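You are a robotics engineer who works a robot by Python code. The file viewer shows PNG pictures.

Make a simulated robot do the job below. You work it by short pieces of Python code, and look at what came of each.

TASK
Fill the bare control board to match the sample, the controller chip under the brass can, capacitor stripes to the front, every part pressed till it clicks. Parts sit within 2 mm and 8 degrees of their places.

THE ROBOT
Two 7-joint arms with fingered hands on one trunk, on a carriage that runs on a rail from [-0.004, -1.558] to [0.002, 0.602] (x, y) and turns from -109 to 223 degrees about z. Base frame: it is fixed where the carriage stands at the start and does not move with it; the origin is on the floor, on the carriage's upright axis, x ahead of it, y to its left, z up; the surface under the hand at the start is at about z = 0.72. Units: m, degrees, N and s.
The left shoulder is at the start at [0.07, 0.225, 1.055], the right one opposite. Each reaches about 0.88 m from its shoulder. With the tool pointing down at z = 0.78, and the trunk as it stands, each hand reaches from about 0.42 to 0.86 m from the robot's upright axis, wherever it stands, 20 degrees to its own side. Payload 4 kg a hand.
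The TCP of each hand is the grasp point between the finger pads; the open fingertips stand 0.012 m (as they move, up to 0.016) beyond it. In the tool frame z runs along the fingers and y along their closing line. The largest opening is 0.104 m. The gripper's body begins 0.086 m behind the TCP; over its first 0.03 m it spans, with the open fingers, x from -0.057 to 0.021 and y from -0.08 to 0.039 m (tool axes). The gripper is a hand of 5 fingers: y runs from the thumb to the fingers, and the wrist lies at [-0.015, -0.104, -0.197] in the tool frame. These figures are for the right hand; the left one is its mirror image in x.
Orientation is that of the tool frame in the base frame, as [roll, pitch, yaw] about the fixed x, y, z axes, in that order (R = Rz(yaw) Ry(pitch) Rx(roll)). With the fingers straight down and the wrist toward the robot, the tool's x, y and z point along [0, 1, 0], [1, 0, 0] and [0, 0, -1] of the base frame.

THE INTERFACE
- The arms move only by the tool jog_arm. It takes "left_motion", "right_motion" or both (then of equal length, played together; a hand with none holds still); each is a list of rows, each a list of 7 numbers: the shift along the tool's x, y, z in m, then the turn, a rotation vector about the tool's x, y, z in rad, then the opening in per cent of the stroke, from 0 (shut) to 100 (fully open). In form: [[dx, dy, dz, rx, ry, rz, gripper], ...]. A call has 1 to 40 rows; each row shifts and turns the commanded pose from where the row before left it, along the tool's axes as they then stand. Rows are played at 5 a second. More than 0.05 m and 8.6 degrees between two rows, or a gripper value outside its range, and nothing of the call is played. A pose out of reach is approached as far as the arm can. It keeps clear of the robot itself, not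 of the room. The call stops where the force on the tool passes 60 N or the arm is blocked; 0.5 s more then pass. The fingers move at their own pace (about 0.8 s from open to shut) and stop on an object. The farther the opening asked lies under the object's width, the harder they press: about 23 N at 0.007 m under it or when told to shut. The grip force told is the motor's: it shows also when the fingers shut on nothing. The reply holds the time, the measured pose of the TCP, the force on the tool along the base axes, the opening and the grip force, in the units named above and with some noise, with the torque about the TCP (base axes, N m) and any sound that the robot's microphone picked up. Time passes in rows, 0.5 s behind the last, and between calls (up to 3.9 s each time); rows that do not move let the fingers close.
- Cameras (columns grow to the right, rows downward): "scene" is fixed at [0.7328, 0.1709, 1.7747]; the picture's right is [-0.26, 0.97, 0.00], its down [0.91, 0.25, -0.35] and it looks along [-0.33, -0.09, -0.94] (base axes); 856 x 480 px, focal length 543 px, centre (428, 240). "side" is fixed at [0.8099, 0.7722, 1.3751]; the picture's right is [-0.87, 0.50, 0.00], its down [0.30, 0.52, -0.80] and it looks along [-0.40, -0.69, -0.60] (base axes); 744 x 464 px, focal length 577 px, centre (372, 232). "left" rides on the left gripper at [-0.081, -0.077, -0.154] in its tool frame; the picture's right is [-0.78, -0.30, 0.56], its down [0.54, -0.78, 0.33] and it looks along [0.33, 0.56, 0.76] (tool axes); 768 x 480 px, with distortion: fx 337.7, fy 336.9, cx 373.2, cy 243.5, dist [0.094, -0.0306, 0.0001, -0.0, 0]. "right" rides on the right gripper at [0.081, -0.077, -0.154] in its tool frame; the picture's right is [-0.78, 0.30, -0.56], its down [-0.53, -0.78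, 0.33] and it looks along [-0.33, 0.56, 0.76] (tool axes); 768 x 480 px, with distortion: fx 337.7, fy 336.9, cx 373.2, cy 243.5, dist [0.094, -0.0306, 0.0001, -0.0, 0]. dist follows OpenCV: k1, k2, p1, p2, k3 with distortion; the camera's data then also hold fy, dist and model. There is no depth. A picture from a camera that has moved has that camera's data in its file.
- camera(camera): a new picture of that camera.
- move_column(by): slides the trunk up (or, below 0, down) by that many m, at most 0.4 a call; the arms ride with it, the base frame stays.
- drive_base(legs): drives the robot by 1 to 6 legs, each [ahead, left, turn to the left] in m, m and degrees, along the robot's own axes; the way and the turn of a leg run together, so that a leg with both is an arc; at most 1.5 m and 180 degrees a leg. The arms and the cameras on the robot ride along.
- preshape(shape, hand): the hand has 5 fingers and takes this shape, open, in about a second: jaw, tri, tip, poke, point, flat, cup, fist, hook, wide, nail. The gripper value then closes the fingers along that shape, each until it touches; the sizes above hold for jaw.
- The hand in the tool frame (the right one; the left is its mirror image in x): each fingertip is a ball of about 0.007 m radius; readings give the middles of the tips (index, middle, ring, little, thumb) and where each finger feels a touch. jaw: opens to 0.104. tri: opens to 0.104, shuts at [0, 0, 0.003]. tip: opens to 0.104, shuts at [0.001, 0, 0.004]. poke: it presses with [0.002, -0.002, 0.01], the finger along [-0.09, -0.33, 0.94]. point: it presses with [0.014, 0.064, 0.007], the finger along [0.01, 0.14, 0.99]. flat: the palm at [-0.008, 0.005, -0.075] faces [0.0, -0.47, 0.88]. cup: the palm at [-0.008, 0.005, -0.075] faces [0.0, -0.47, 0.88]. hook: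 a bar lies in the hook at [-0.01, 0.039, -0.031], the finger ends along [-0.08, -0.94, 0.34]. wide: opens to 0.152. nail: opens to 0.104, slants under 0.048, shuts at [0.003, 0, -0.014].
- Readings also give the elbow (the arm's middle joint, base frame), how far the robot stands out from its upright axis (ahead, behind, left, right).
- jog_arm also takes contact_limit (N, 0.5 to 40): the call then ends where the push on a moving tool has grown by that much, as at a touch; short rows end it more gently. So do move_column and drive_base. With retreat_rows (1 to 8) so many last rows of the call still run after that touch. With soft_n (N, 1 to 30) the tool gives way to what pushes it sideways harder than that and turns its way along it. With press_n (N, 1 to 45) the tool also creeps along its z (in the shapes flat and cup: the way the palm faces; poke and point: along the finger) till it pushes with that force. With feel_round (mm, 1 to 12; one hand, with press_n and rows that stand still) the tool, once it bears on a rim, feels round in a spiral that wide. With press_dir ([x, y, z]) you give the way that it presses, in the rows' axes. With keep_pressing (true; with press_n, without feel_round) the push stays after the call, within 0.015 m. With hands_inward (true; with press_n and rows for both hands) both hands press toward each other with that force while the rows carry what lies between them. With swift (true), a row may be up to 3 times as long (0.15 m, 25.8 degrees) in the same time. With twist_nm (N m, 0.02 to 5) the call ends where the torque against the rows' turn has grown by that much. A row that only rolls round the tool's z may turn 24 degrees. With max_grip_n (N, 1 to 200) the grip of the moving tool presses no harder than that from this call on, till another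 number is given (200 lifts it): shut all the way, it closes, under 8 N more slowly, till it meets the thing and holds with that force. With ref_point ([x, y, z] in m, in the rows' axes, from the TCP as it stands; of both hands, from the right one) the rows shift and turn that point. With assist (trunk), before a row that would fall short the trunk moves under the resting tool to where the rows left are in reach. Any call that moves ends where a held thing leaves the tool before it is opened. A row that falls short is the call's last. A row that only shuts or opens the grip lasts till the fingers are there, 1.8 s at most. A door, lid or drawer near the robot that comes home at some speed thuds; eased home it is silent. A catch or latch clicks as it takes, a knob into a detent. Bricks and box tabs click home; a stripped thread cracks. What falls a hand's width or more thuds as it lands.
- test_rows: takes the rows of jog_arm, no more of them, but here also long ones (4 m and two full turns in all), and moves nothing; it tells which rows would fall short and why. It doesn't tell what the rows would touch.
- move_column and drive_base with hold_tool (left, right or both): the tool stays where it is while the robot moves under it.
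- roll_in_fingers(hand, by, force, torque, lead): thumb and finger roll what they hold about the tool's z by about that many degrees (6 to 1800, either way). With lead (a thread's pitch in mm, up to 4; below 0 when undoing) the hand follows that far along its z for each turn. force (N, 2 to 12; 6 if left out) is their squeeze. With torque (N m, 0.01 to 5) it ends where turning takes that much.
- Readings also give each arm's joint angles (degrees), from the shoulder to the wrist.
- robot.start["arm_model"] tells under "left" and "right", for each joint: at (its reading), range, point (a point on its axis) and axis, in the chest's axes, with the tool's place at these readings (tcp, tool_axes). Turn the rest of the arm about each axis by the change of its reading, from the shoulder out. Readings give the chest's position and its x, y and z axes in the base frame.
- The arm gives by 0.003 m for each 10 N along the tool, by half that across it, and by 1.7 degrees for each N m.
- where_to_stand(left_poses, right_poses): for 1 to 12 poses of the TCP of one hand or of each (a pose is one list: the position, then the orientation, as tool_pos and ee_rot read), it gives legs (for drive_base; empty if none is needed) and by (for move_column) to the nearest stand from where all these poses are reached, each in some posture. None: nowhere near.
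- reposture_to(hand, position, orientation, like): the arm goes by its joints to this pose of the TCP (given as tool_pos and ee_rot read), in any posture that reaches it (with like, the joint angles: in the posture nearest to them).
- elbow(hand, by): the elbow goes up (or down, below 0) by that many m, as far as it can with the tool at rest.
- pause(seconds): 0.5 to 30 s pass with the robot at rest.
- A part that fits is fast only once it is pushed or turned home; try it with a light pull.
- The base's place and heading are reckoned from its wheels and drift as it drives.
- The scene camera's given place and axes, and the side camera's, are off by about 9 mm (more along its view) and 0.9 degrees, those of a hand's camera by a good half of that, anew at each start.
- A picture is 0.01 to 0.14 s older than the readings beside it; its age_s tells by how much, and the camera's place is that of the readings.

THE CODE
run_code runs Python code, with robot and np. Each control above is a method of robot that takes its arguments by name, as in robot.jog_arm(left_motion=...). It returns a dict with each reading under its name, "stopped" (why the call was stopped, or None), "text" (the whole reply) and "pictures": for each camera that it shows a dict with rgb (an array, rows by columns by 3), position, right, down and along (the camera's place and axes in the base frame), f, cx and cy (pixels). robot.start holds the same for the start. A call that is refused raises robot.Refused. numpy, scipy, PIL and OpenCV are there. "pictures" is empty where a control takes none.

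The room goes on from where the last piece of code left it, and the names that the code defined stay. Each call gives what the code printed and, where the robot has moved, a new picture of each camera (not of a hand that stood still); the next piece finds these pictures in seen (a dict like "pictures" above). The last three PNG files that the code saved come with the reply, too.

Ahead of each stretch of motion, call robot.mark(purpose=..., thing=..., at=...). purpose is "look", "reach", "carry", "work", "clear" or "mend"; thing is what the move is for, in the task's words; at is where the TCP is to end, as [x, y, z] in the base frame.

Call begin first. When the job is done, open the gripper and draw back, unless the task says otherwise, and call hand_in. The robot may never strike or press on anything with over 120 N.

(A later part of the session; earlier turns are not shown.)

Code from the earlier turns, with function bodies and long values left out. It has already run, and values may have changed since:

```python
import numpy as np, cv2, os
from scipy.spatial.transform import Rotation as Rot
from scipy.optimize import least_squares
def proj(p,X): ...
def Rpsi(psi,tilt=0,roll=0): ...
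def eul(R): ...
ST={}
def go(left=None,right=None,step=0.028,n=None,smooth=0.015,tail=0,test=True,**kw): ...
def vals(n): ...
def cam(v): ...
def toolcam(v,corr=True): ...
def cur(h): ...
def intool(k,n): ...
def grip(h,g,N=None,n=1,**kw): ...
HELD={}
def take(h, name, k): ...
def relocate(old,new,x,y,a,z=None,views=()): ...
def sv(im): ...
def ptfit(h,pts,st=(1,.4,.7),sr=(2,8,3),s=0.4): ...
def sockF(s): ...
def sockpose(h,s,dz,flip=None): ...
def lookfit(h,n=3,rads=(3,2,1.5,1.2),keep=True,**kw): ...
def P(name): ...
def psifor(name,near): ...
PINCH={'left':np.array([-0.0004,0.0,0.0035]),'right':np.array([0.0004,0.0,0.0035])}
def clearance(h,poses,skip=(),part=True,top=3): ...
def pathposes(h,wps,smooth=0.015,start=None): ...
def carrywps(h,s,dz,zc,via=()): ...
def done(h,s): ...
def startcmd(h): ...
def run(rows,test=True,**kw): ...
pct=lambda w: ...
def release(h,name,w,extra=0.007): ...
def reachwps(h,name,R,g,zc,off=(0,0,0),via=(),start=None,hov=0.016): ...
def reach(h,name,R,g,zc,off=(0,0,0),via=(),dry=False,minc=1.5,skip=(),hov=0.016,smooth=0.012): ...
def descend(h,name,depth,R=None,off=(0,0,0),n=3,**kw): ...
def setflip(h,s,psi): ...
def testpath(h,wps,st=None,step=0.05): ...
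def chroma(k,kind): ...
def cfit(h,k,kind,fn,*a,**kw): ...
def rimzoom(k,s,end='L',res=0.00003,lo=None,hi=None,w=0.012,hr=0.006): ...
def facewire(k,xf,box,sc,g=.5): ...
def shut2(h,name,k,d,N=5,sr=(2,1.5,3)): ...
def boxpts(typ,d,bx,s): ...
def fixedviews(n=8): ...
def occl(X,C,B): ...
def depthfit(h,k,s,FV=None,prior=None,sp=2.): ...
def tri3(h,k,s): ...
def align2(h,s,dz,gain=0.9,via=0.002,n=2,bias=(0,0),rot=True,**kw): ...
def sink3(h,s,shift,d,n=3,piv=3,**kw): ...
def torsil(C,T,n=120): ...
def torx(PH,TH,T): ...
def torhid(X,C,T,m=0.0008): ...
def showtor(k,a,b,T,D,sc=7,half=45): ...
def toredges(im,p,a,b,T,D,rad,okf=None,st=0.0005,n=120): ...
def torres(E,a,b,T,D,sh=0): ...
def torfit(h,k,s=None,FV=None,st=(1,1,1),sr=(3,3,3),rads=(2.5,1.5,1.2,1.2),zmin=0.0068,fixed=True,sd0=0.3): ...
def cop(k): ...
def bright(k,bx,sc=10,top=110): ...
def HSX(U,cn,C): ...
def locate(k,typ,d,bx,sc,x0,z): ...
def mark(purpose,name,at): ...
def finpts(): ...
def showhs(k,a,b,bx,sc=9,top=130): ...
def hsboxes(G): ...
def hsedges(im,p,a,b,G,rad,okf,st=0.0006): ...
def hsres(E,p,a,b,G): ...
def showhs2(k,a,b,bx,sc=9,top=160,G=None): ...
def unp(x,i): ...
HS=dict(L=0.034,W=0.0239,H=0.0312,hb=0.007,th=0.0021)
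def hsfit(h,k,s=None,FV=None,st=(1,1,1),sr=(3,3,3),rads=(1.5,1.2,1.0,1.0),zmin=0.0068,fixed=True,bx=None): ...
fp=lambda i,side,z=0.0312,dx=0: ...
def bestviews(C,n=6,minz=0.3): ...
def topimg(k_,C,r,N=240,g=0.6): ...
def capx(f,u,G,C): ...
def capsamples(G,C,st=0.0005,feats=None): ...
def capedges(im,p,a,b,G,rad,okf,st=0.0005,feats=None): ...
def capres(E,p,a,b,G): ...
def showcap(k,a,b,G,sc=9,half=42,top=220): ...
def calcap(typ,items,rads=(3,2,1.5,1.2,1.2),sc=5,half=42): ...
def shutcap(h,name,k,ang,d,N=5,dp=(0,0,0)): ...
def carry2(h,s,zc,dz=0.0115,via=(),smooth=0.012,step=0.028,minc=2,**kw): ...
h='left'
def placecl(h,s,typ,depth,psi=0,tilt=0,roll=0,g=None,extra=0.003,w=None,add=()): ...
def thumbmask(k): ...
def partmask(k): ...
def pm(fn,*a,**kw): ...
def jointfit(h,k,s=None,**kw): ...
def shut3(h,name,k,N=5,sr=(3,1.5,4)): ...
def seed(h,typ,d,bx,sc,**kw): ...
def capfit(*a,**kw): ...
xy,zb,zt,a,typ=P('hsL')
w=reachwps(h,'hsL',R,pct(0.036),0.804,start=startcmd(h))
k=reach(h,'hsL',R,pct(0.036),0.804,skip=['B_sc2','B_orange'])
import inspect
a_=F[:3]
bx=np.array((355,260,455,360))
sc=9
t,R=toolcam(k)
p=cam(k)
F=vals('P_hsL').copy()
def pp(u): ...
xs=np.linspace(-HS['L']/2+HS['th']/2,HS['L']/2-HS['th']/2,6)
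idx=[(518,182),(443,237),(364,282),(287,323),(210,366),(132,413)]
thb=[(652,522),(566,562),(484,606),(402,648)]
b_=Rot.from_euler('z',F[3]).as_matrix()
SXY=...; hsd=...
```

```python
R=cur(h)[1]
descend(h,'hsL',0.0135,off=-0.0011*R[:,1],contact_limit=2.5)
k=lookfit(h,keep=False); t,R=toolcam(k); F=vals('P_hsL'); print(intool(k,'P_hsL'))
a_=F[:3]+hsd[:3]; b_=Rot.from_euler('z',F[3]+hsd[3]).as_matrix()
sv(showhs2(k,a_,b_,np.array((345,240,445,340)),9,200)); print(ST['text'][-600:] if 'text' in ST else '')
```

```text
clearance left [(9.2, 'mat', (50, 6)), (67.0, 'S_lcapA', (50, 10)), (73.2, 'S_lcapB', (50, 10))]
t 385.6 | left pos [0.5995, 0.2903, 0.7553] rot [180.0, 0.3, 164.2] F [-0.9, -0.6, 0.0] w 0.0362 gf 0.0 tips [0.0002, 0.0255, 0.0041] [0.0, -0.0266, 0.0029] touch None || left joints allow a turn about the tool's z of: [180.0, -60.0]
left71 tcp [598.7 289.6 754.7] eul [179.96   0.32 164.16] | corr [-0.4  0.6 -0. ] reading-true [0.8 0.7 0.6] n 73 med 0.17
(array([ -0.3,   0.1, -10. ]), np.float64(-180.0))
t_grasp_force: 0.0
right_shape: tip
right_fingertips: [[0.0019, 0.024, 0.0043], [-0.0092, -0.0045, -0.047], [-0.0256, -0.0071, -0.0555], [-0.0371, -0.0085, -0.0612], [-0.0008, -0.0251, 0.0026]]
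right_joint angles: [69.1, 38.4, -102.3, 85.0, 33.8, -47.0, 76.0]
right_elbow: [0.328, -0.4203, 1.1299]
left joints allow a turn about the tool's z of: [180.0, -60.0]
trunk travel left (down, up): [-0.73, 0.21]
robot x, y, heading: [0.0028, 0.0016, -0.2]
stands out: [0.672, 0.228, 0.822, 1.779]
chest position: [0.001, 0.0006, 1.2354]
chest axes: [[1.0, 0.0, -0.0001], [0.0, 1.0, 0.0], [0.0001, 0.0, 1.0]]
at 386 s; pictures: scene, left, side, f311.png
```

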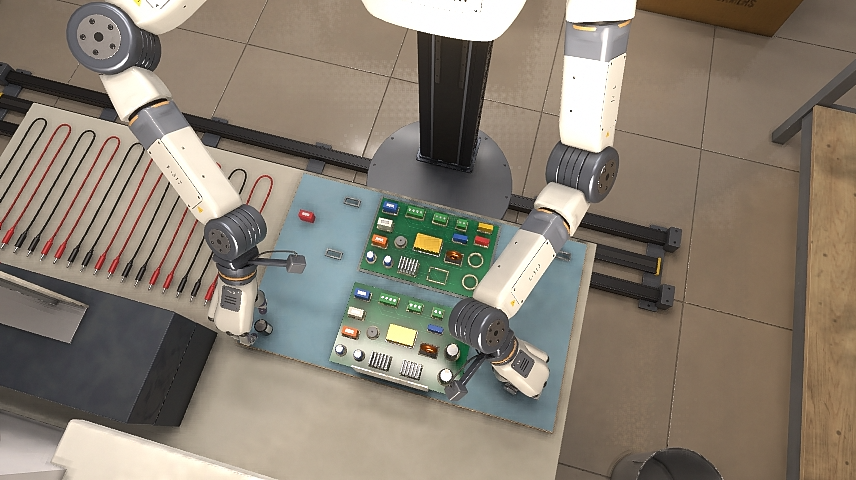

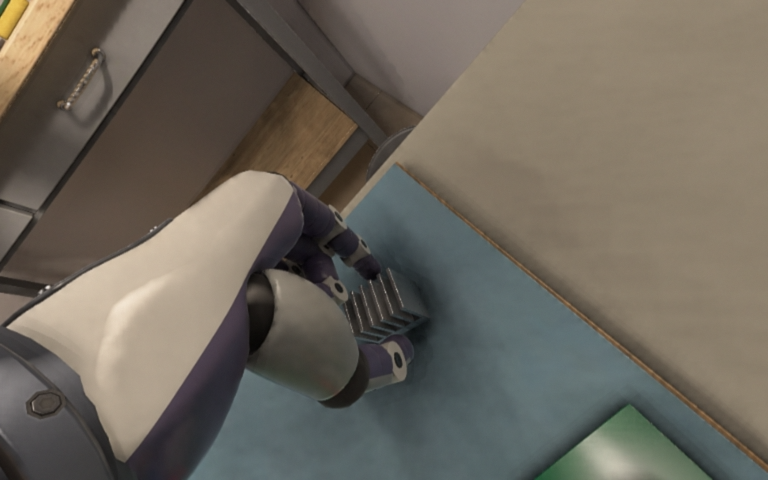

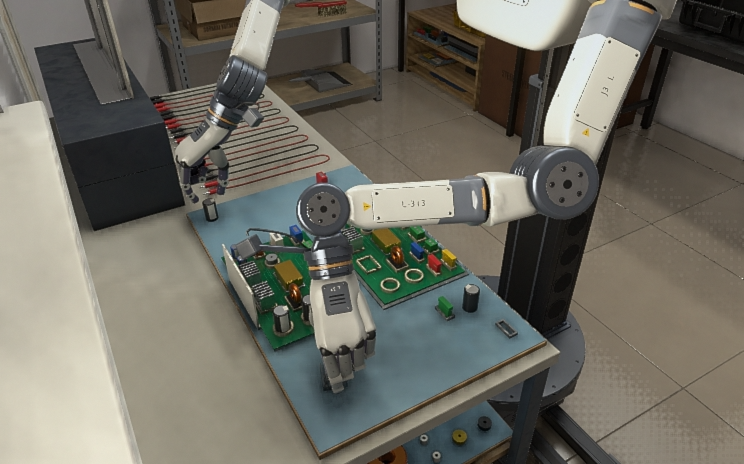

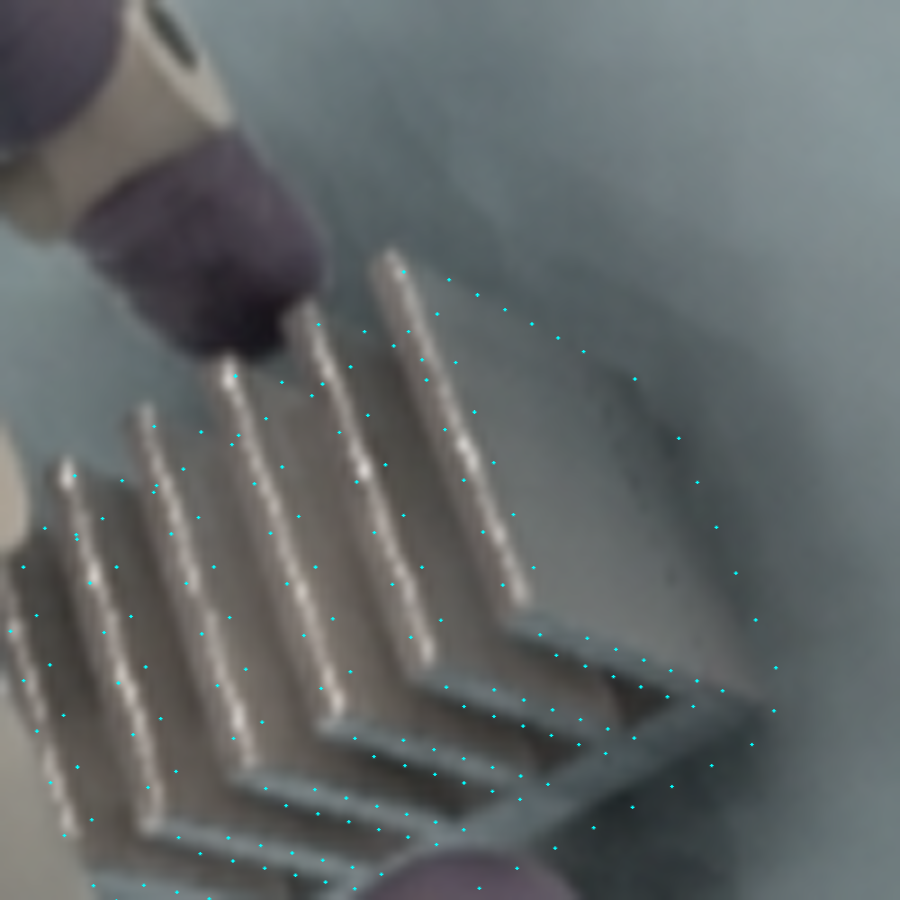

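```python
bx=np.array((345,240,445,340)); p=cam(k); t,R=toolcam(k)
idx=[(390,257),(303,307),(226,362),(143,408),(66,462)]; thb=[(522,600),(428,662),(338,712),(248,765),(152,822)]
sx,sy=SXY
X=np.array([(sx*xs[i],sy*HS['W']/2,HS['H']) for i in range(5)]+[(sx*xs[i],-sy*HS['W']/2,HS['H']) for i in range(5)]+[(-sx*HS['L']/2,-sy*HS['W']/2,0)])
Q=np.array([pp(u) for u in idx+thb+[(762,705)]])
for zs in (0.0001,0.001):
    def f(x): return np.r_[(proj(p,X@Rot.from_euler('z',F[3]+x[3]).as_matrix().T+F[:3]+x[:3])-Q).ravel()/0.4,x[2]/zs]
    o=least_squares(f,np.zeros(4),x_scale=[1e-3]*3+[.02]); print(np.round(o.x[:3]*1000,2),np.degrees(o.x[3]),np.round(o.fun*.4,1))
    top=F[:3]+o.x[:3]+[0,0,HS['H']]; print('top in tool',np.round(R.T@(top-t)*1000,2), 'yaw',np.degrees(F[3]+o.x[3])-eul(R)[2])
hsd=o.x.copy()
sv(showhs2(k,F[:3]+hsd[:3],Rot.from_euler('z',F[3]+hsd[3]).as_matrix(),bx,9,200))
```

```text
[-0.06  0.13 -0.08] -0.8446857073436626 [-0.4 -0.6 -0.2 -0.3 -0.9 -0.7 -0.7 -0.1 -0.9 -0.6 -0.1  1.5 -0.   0.4
 -0.2  0.6 -0.1  0.3  0.9 -0.5  2.2 -0.4 -0.3]
top in tool [-0.18  0.21 -9.66] yaw -180.8737754548145
[-0.8   1.47 -2.3 ] -0.9006086675998052 [-0.5 -0.1 -0.1  0.1 -0.7 -0.3 -0.3  0.1 -0.5 -0.5 -0.4  1.4 -0.2  0.3
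 -0.2  0.4  0.  -0.   1.2 -1.   1.5 -0.6 -0.9]
top in tool [ 0.91  1.29 -7.45] yaw -180.92969841507067
at 386 s; pictures: f312.png
```

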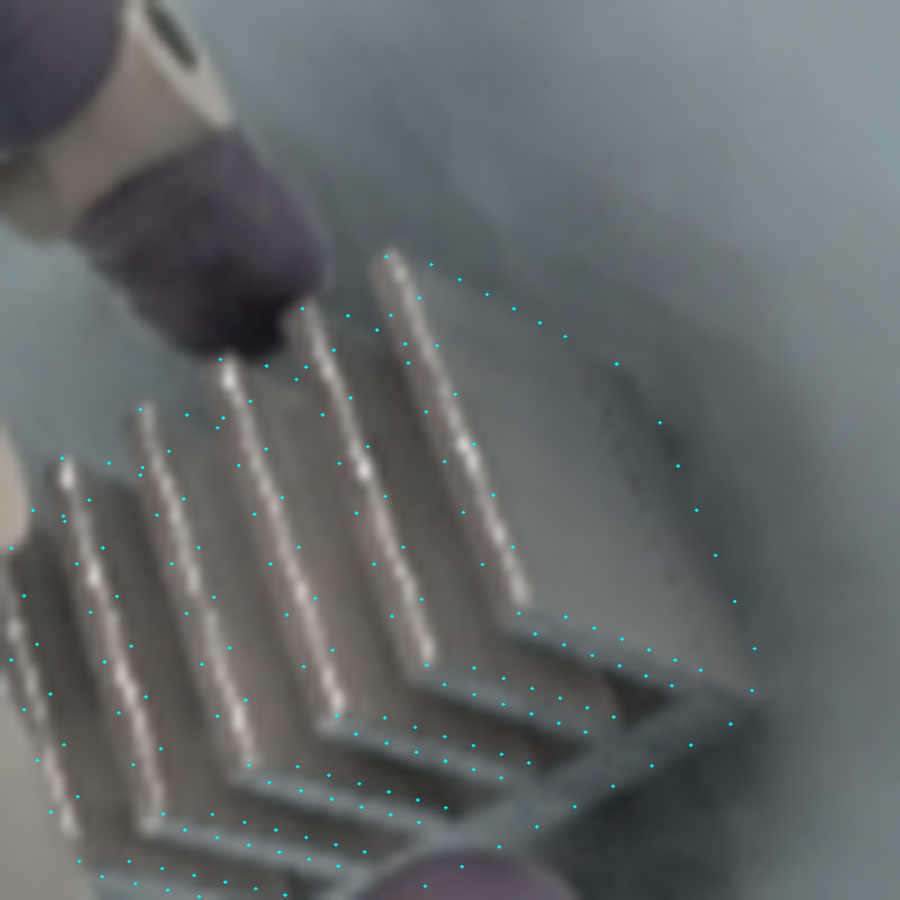

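```python
take(h,'hsL',k); mark('reach','hsL',cur(h)[0]); r=grip(h,0,10,n=2)
k=lookfit(h,keep=False); H=HELD[h]; t,R=toolcam(k)
sv(showhs2(k,t+R@H['p'],R@H['R'],bx,9,200)); sv(bright(k,bx,9,200))
```

```text
held hsL bottom [-0.1   0.08 21.46] turned since grasp (part axes) [0. 0. 0.]
t 387.4 | left pos [0.5994, 0.2904, 0.7554] rot [179.9, 0.3, 164.2] F [-0.23, -0.04, -0.03] w 0.018 gf 10.5 tips [-0.001, 0.012, 0.0033] [-0.0003, -0.0164, 0.0024] touch [[-0.001, 0.0072, 0.003], None, None, None, [-0.0002, -0.0169, 0.0013]] || left joints allow a turn about the tool's z of: [180.0, -60.0]
left72 tcp [598.5 289.7 754.9] eul [179.96   0.34 164.19] | corr [-0.5  0.7 -0. ] reading-true [0.9 0.7 0.5] n 35 med 0.1
at 387 s; pictures: scene, left, side, f313.png, f314.png
```

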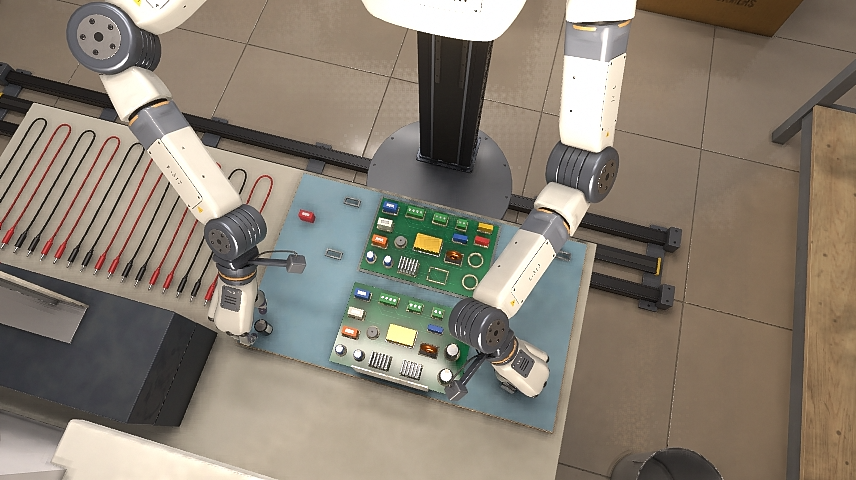

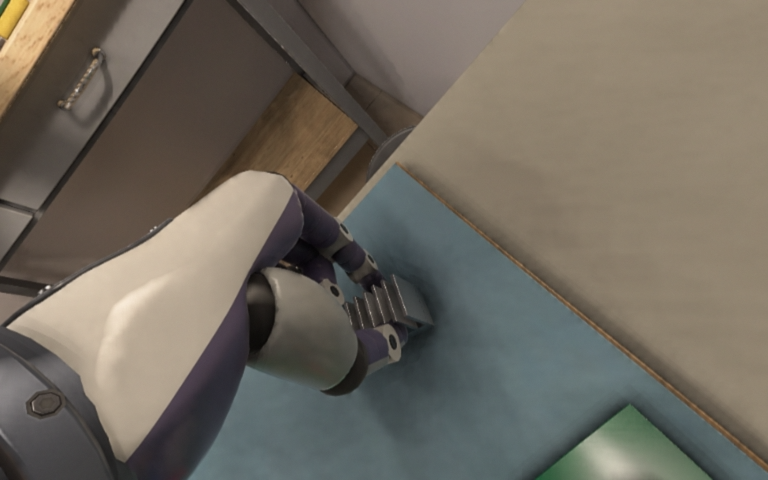

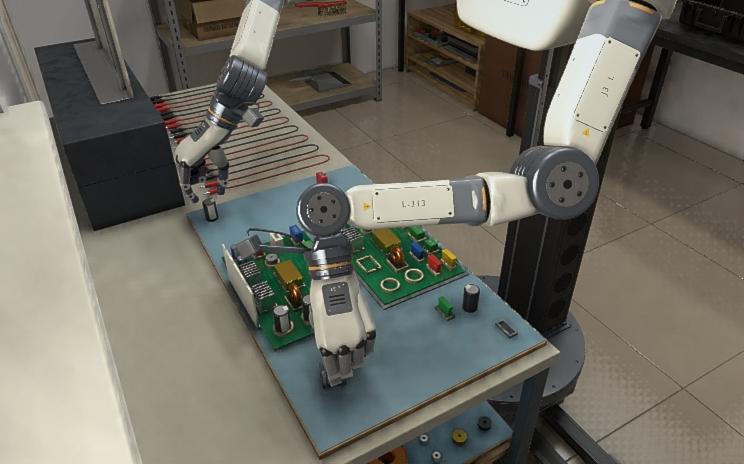

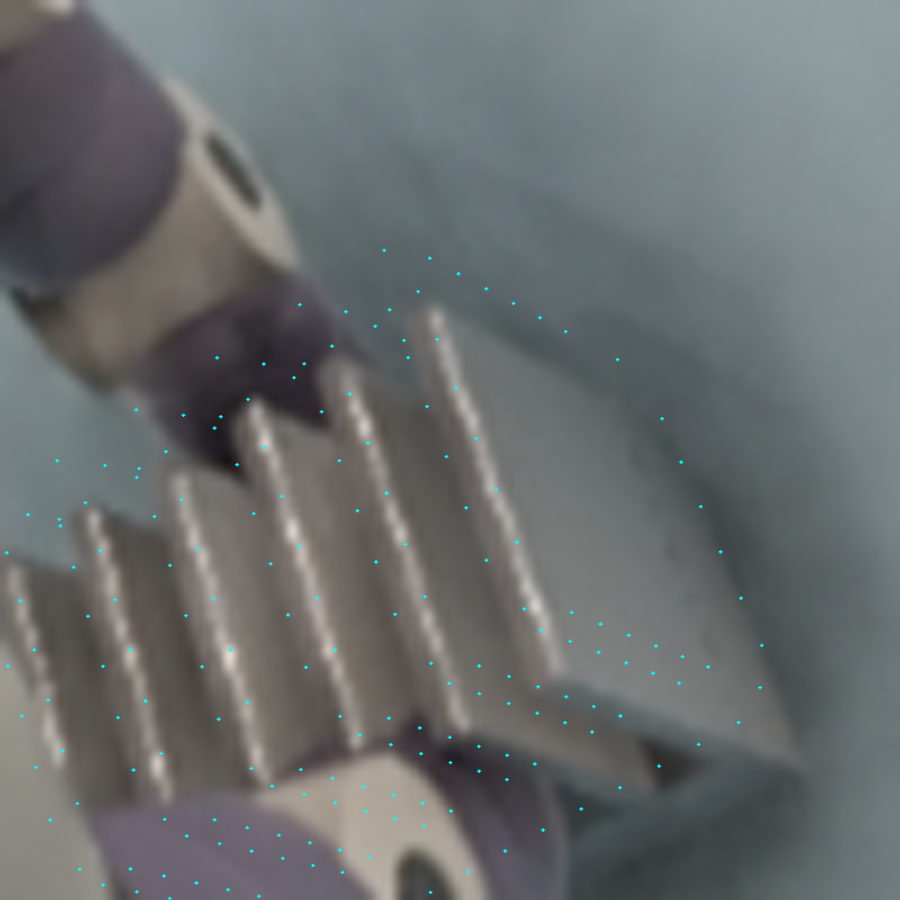

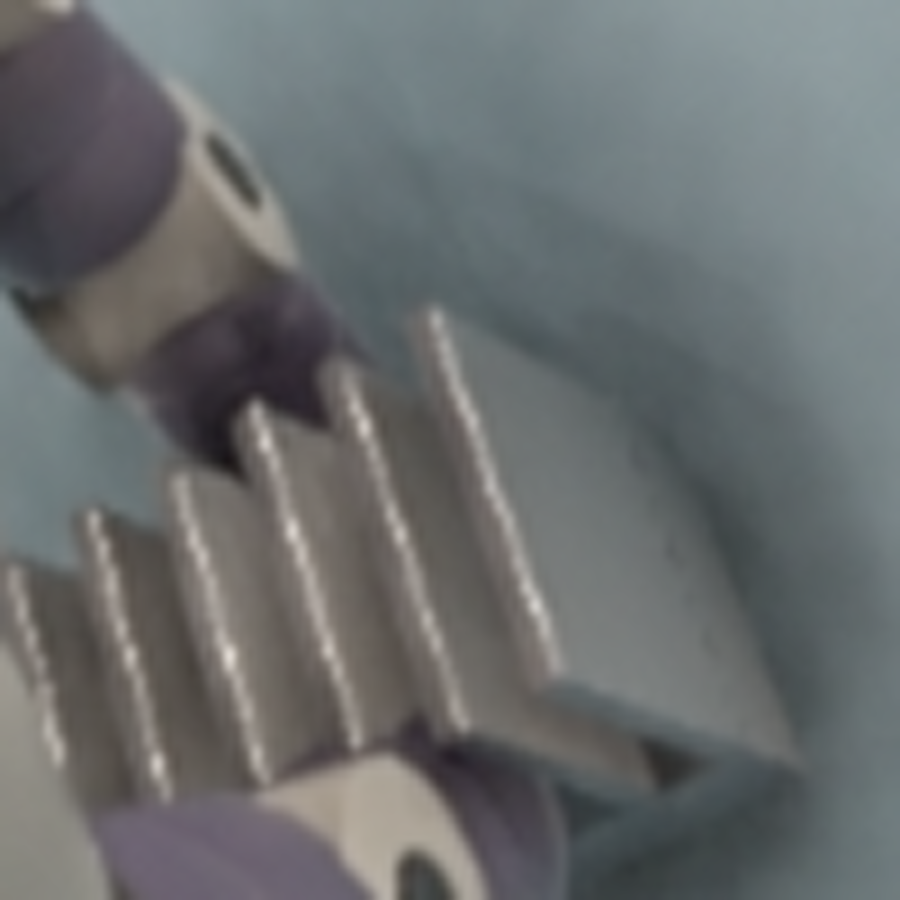

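```python
H=HELD[h]; print(np.round(H['R'],2))
H['p']=H['p']+np.array([0,-0.003,0])
idx=[(428,312),(338,366),(250,408),(174,472),(88,513),(10,565)]; thb=[(550,680),(458,730)]
sgy=-1 if H['R'][1,1]<0 else 1
pts=[((xs[i],sgy*HS['W']/2,HS['H']),pp(u)) for i,u in enumerate(idx)]+[((xs[i],-sgy*HS['W']/2,HS['H']),pp(u)) for i,u in enumerate(thb)]+[((-HS['L']/2,-sgy*HS['W']/2,0),pp((803,768)))]
ptfit(h,pts,st=(.7,1.5,.4),sr=(4,4,4))
sv(jointfit(h,k,None,st=(.5,.7,.3),sr=(3,3,3),zmin=-0.02,fixed=False))
```

```text
[[ 1.    0.   -0.01]
 [ 0.   -1.    0.  ]
 [-0.01 -0.   -1.  ]]
res [-0.6 -0.1 -0.3 -0.3  0.   0.7 -0.8 -0.9 -0.3 -0.1 -0.5 -0.5  0.7  0.1
  0.2  0.2  1.1  0.6] [ 0.08 -1.07  0.95]
held hsL bottom [ 0.3  -4.34 22.35] turned since grasp (part axes) [ 1.1 -0.8 -1. ]
hsfit d [-0.12 -0.29 -0.2 ] [-0.  -0.6  0.4] sd [0.11 0.14 0.22] [0.7 0.3 0.3] n 281 [52, 57] med 0.23
held hsL bottom [ 0.03 -4.62 22.15] turned since grasp (part axes) [ 1.1 -0.3 -1.5]
Traceback (most recent call last):
  File "code265", line 7, in <module>
    sv(jointfit(h,k,None,st=(.5,.7,.3),sr=(3,3,3),zmin=-0.02,fixed=False))
    ~~^^^^^^^^^^^^^^^^^^^^^^^^^^^^^^^^^^^^^^^^^^^^^^^^^^^^^^^^^^^^^^^^^^^^
  File "code25", line 4, in sv
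    NF[0]+=1; n=f'f{NF[0]:03d}.png'; save(im,n); return n
                                     ~~~~^^^^^^
  File "code3", line 45, in save
    def save(im,n): Image.fromarray(np.clip(im,0,255).astype(np.uint8)).save(n)
                                    ~~~~~~~^^^^^^^^^^
TypeError: '>=' not supported between instances of 'NoneType' and 'int'
at 387 s; pictures: f315.png
```

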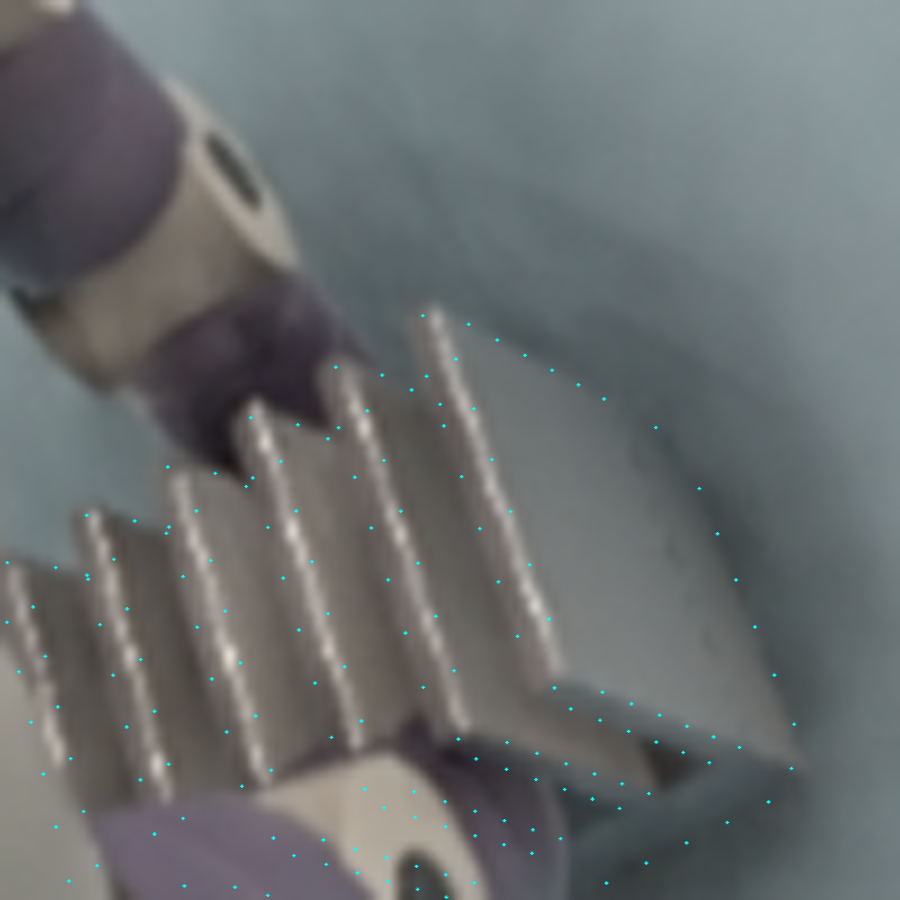

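```python
setflip(h,'hs1',0); print(np.round(sockF('hs1'),4)); print({n:np.round(vals(n),3) for n in ['S_lcapA','S_lcapB']})
t,R0=cur(h); p,R=sockpose(h,'hs1',0.0135); print(np.round(p,4),np.round(eul(R),1))
def slerp(Ra,Rb,f): return Rot.from_rotvec(Rot.from_matrix(Rb@Ra.T).as_rotvec()*f).as_matrix()@Ra
via=[(np.array([0.50,0.255,0.80]),slerp(R0,R,0.5),0)]
w=carrywps(h,'hs1',0.0135,0.80,via); print([(np.round(a,3),np.round(eul(b)[2]-90)) for a,b,c in w]); c=clearance(h,pathposes(h,w,0.012)[2:])
print(testpath(h,w))
```

```text
flip 0 psi at socket 1.4
[0.4365 0.1007 0.7407 1.5691 0.034  0.0239 0.0314]
{'S_lcapA': array([0.576, 0.166, 0.741, 1.569, 0.024, 0.024, 0.041]), 'S_lcapB': array([0.623, 0.166, 0.741, 1.569, 0.024, 0.024, 0.041])}
[0.4407 0.101  0.7764] [178.9   0.6  91.4]
[(array([0.598, 0.29 , 0.792]), np.float64(74.0)), (array([0.5  , 0.255, 0.8  ]), np.float64(38.0)), (array([0.448, 0.11 , 0.8  ]), np.float64(6.0)), (array([0.441, 0.101, 0.796]), np.float64(1.0)), (array([0.441, 0.101, 0.776]), np.float64(1.0))]
clearance left [(12.4, 'B_tor.ring', (48, 8)), (14.9, 'S_yellow.top', (31, 27)), (15.3, 'mat', (0, 27))]
every row is in reach
left fingertips at the last pose, as now bent (base frame): [[0.453, 0.1, 0.773], [0.437, 0.109, 0.828], [0.433, 0.126, 0.837], [0.431, 0.137, 0.842], [0.424, 0.101, 0.773]]
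None
at 387 s; pictures: scene, side
```

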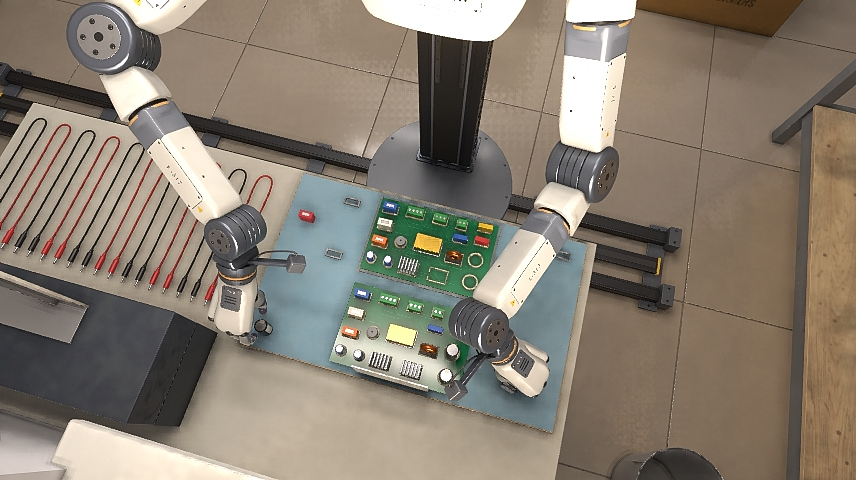

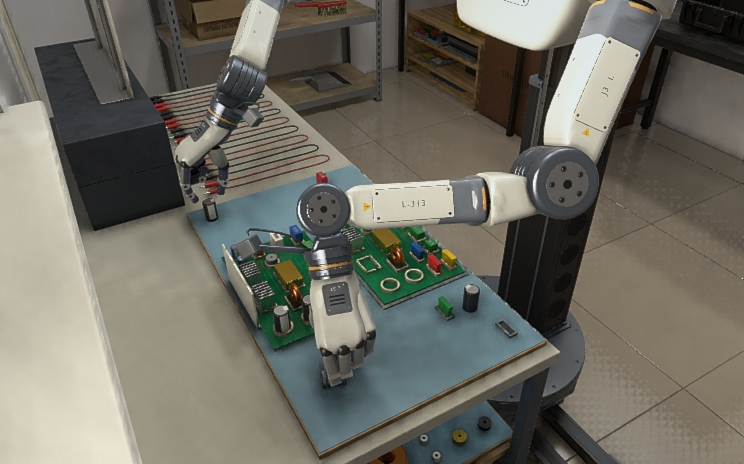

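```python
mark('carry','hsL',via[0][0]); r=go(**{h:w[:2]},smooth=0.012,step=0.022,tail=1)
k=lookfit(h,keep=False); jointfit(h,k,None,st=(.7,.7,.7),sr=(3,3,3),zmin=-0.02,fixed=True,rads=(2.5,1.5,1.2,1.0))
```

```text
t 390.0 | left pos [0.4997, 0.255, 0.7989] rot [179.3, 0.2, 127.7] F [-0.4, 0.9, 0.3] w 0.0163 gf 9.8 tips [-0.0004, 0.0095, 0.0028] [-0.0016, -0.0141, 0.0021] touch [[-0.0002, 0.0101, 0.0031], None, None, None, [-0.0006, -0.0139, 0.0017]] || left joints allow a turn about the tool's z of: [250.0, -60.0]
left73 tcp [499.5 255.5 799.9] eul [179.28   0.27 127.72] | corr [-0.4 -0.9 -0.2] reading-true [ 0.2 -0.5 -1. ] n 475 med 0.33
hsfit d [ 0.06  0.54 -0.91] [-4.3  2.4  1.1] sd [0.18 0.21 0.31] [1.  0.5 0.4] n 210 [40, 30] med 0.27
held hsL bottom [ 0.97 -2.66 21.52] turned since grasp (part axes) [-3.2 -2.8 -2.5]
at 390 s; pictures: scene, left, side, f317.png
```

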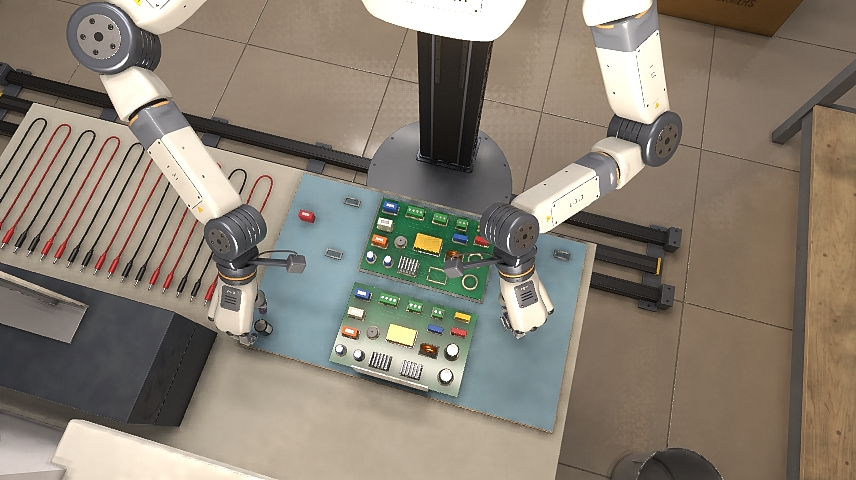

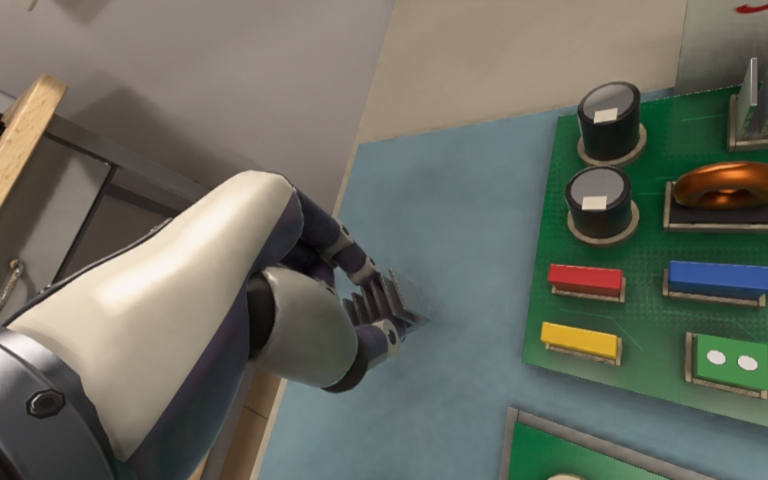

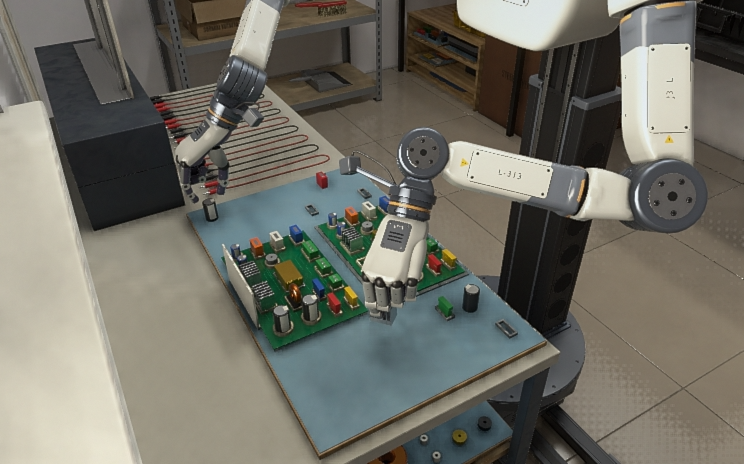

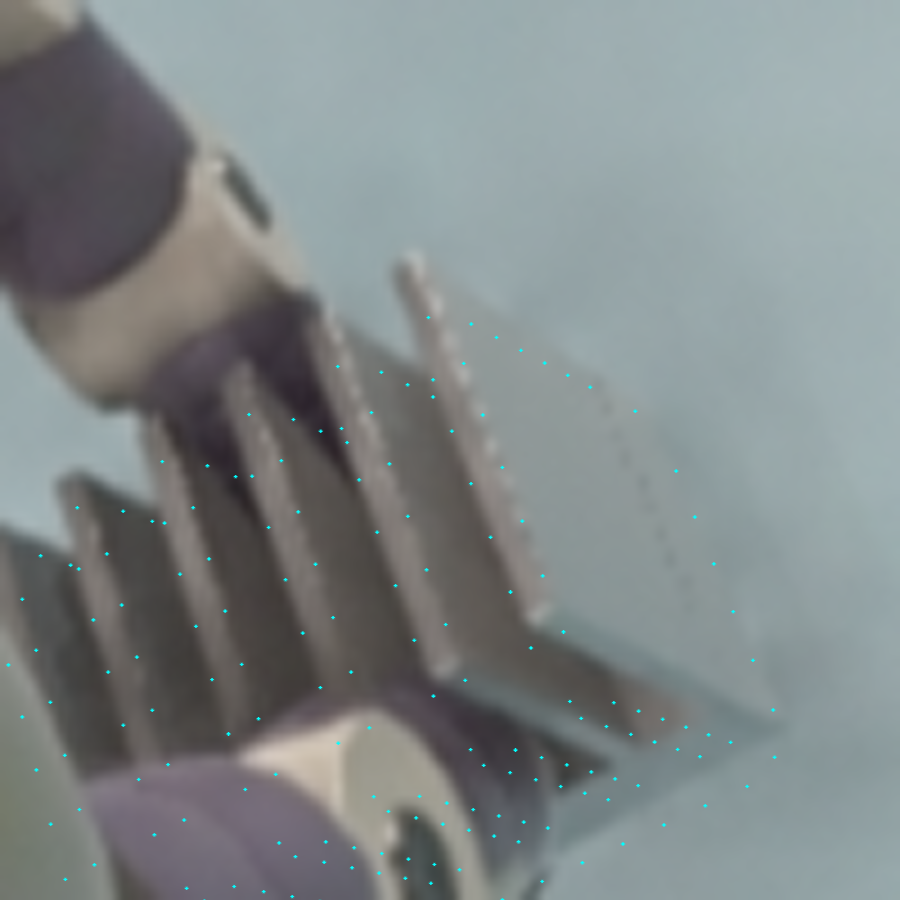

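```python
H=HELD[h]; H['p']=np.array([0.0005,-0.0019,0.022])
idx=[(408,262),(320,312),(236,365),(152,418),(72,478)]; thb=[(538,618),(445,668)]
pts=[((xs[i],sgy*HS['W']/2,HS['H']),pp(u)) for i,u in enumerate(idx)]+[((xs[i],-sgy*HS['W']/2,HS['H']),pp(u)) for i,u in enumerate(thb)]+[((-HS['L']/2,-sgy*HS['W']/2,0),pp((788,725))),((-HS['L']/2,sgy*HS['W']/2,0),pp((600,385)))]
ptfit(h,pts,st=(.6,.6,1),sr=(4,4,4))
jointfit(h,k,None,st=(.5,.5,.5),sr=(3,3,3),zmin=-0.02); sv(tri3(h,k,'hs1'))
print('pinch-level centre',np.round((H['p']+H['R']@[0,0,0.0185])*1000,2))
```

```text
res [-0.6 -0.  -0.6  0.3 -0.8  0.3 -0.9  0.1 -1.2 -0.9  1.5 -0.1  1.1  0.3
 -1.4 -0.9  3.2  1.2] [ 0.91  2.31 -0.08]
held hsL bottom [ 1.67 -0.49 21.8 ] turned since grasp (part axes) [-0.4 -4.1  1. ]
hsfit d [-0.29 -0.8  -0.34] [ 2.  -1.2 -0.5] sd [0.12 0.13 0.24] [0.5 0.3 0.2] n 291 [50, 27] med 0.17
held hsL bottom [ 1.   -1.93 21.47] turned since grasp (part axes) [ 1.6 -3.   1.4]
pinch-level centre [-0.06 -1.4   3.01]
at 390 s; pictures: f318.png, f319.png
```

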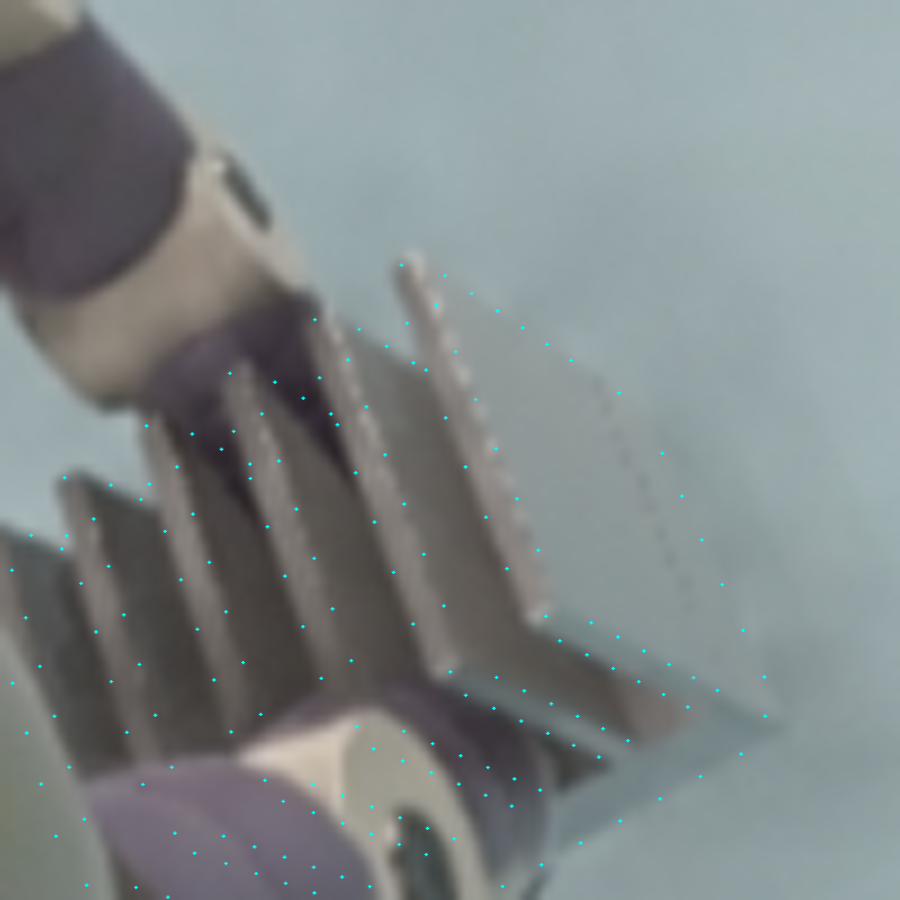

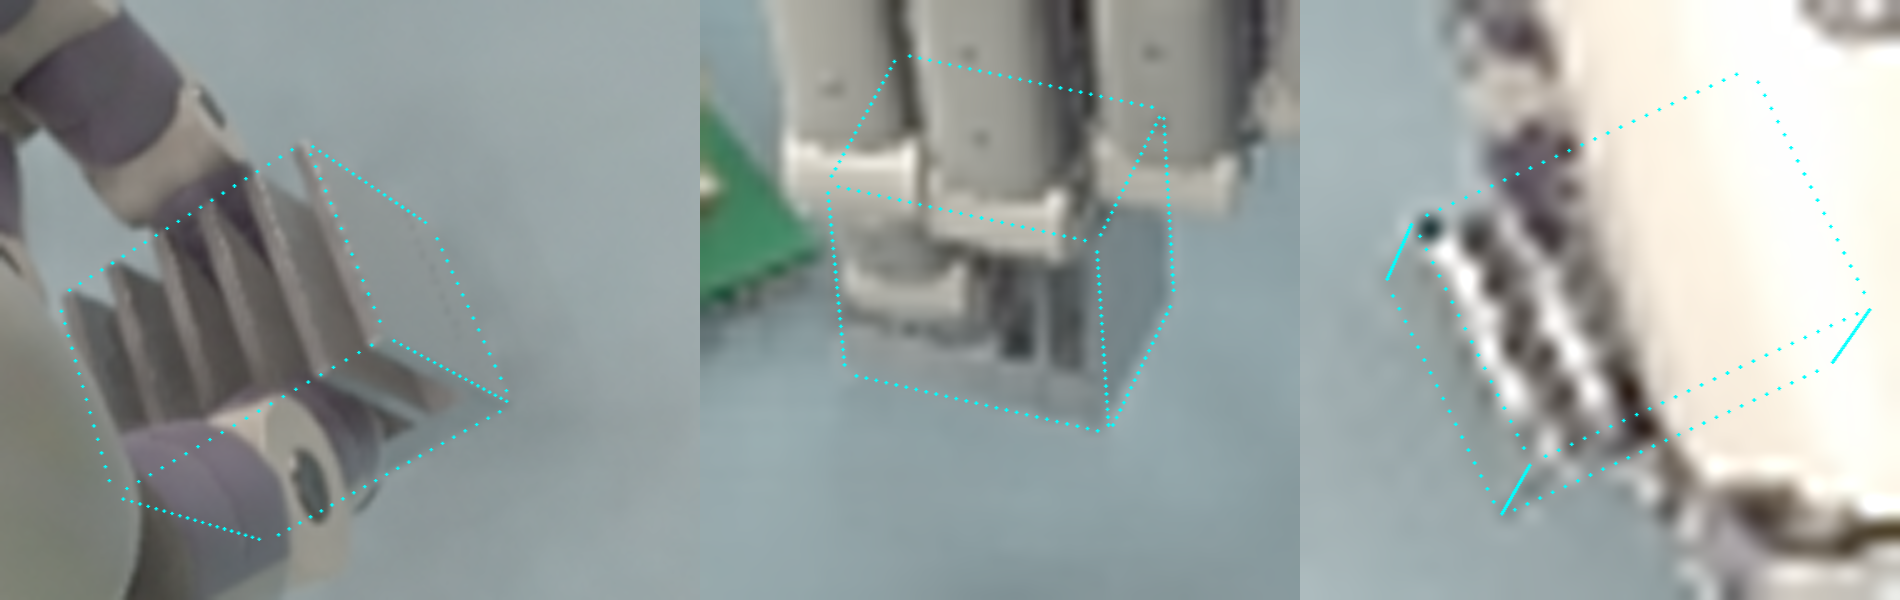

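```python
w=carrywps(h,'hs1',0.0135,0.80)[1:]; c=clearance(h,pathposes(h,w,0.012)[2:]); print(np.round(eul(w[-1][1]),1))
assert c>4
mark('carry','hsL',w[-1][0]); r=go(**{h:w},smooth=0.012,step=0.022,tail=2)
k=lookfit(h); jointfit(h,k,'hs1',st=(.7,.7,.5),sr=(2,2,2),rads=(2.5,1.5,1.2,1.0),zmin=0.009); sv(tri3(h,k,'hs1'))
```

```text
clearance left [(9.2, 'B_tor.ring', (48, 8)), (15.8, 'S_yellow.top', (15, 27)), (19.7, 'mat', (48, 33))]
[178.3   3.3  88.4]
t 392.7 | left pos [0.4386, 0.0985, 0.7759] rot [178.7, 3.6, 88.3] F [-0.14, 0.03, -0.24] w 0.0163 gf 9.2 tips [-0.0004, 0.0095, 0.0028] [-0.0016, -0.0141, 0.0021] touch [[0.0003, 0.0104, 0.003], None, None, None, [-0.0004, -0.0141, 0.0018]] || left joints allow a turn about the tool's z of: [250.0, -80.0]
left74 tcp [438.4  98.3 776.2] eul [178.71   3.6   88.35] | corr [-0.6  0.5 -0.5] reading-true [ 0.2  0.2 -0.3] n 1615 med 0.21
hsfit d [-0.01 -0.04  0.02] [ 0.8 -0.6 -0.2] sd [0.12 0.13 0.24] [0.5 0.2 0.2] n 265 [0, 47] med 0.14
held hsL bottom [ 0.8  -2.22 21.47] turned since grasp (part axes) [ 2.4 -2.4  1.6]
>> hs1: bottom - socket (mm) [ 0.2  -2.82 13.95] rot [-0.9  1.2  0. ]
at 393 s; pictures: scene, left, side, f320.png, f321.png
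```

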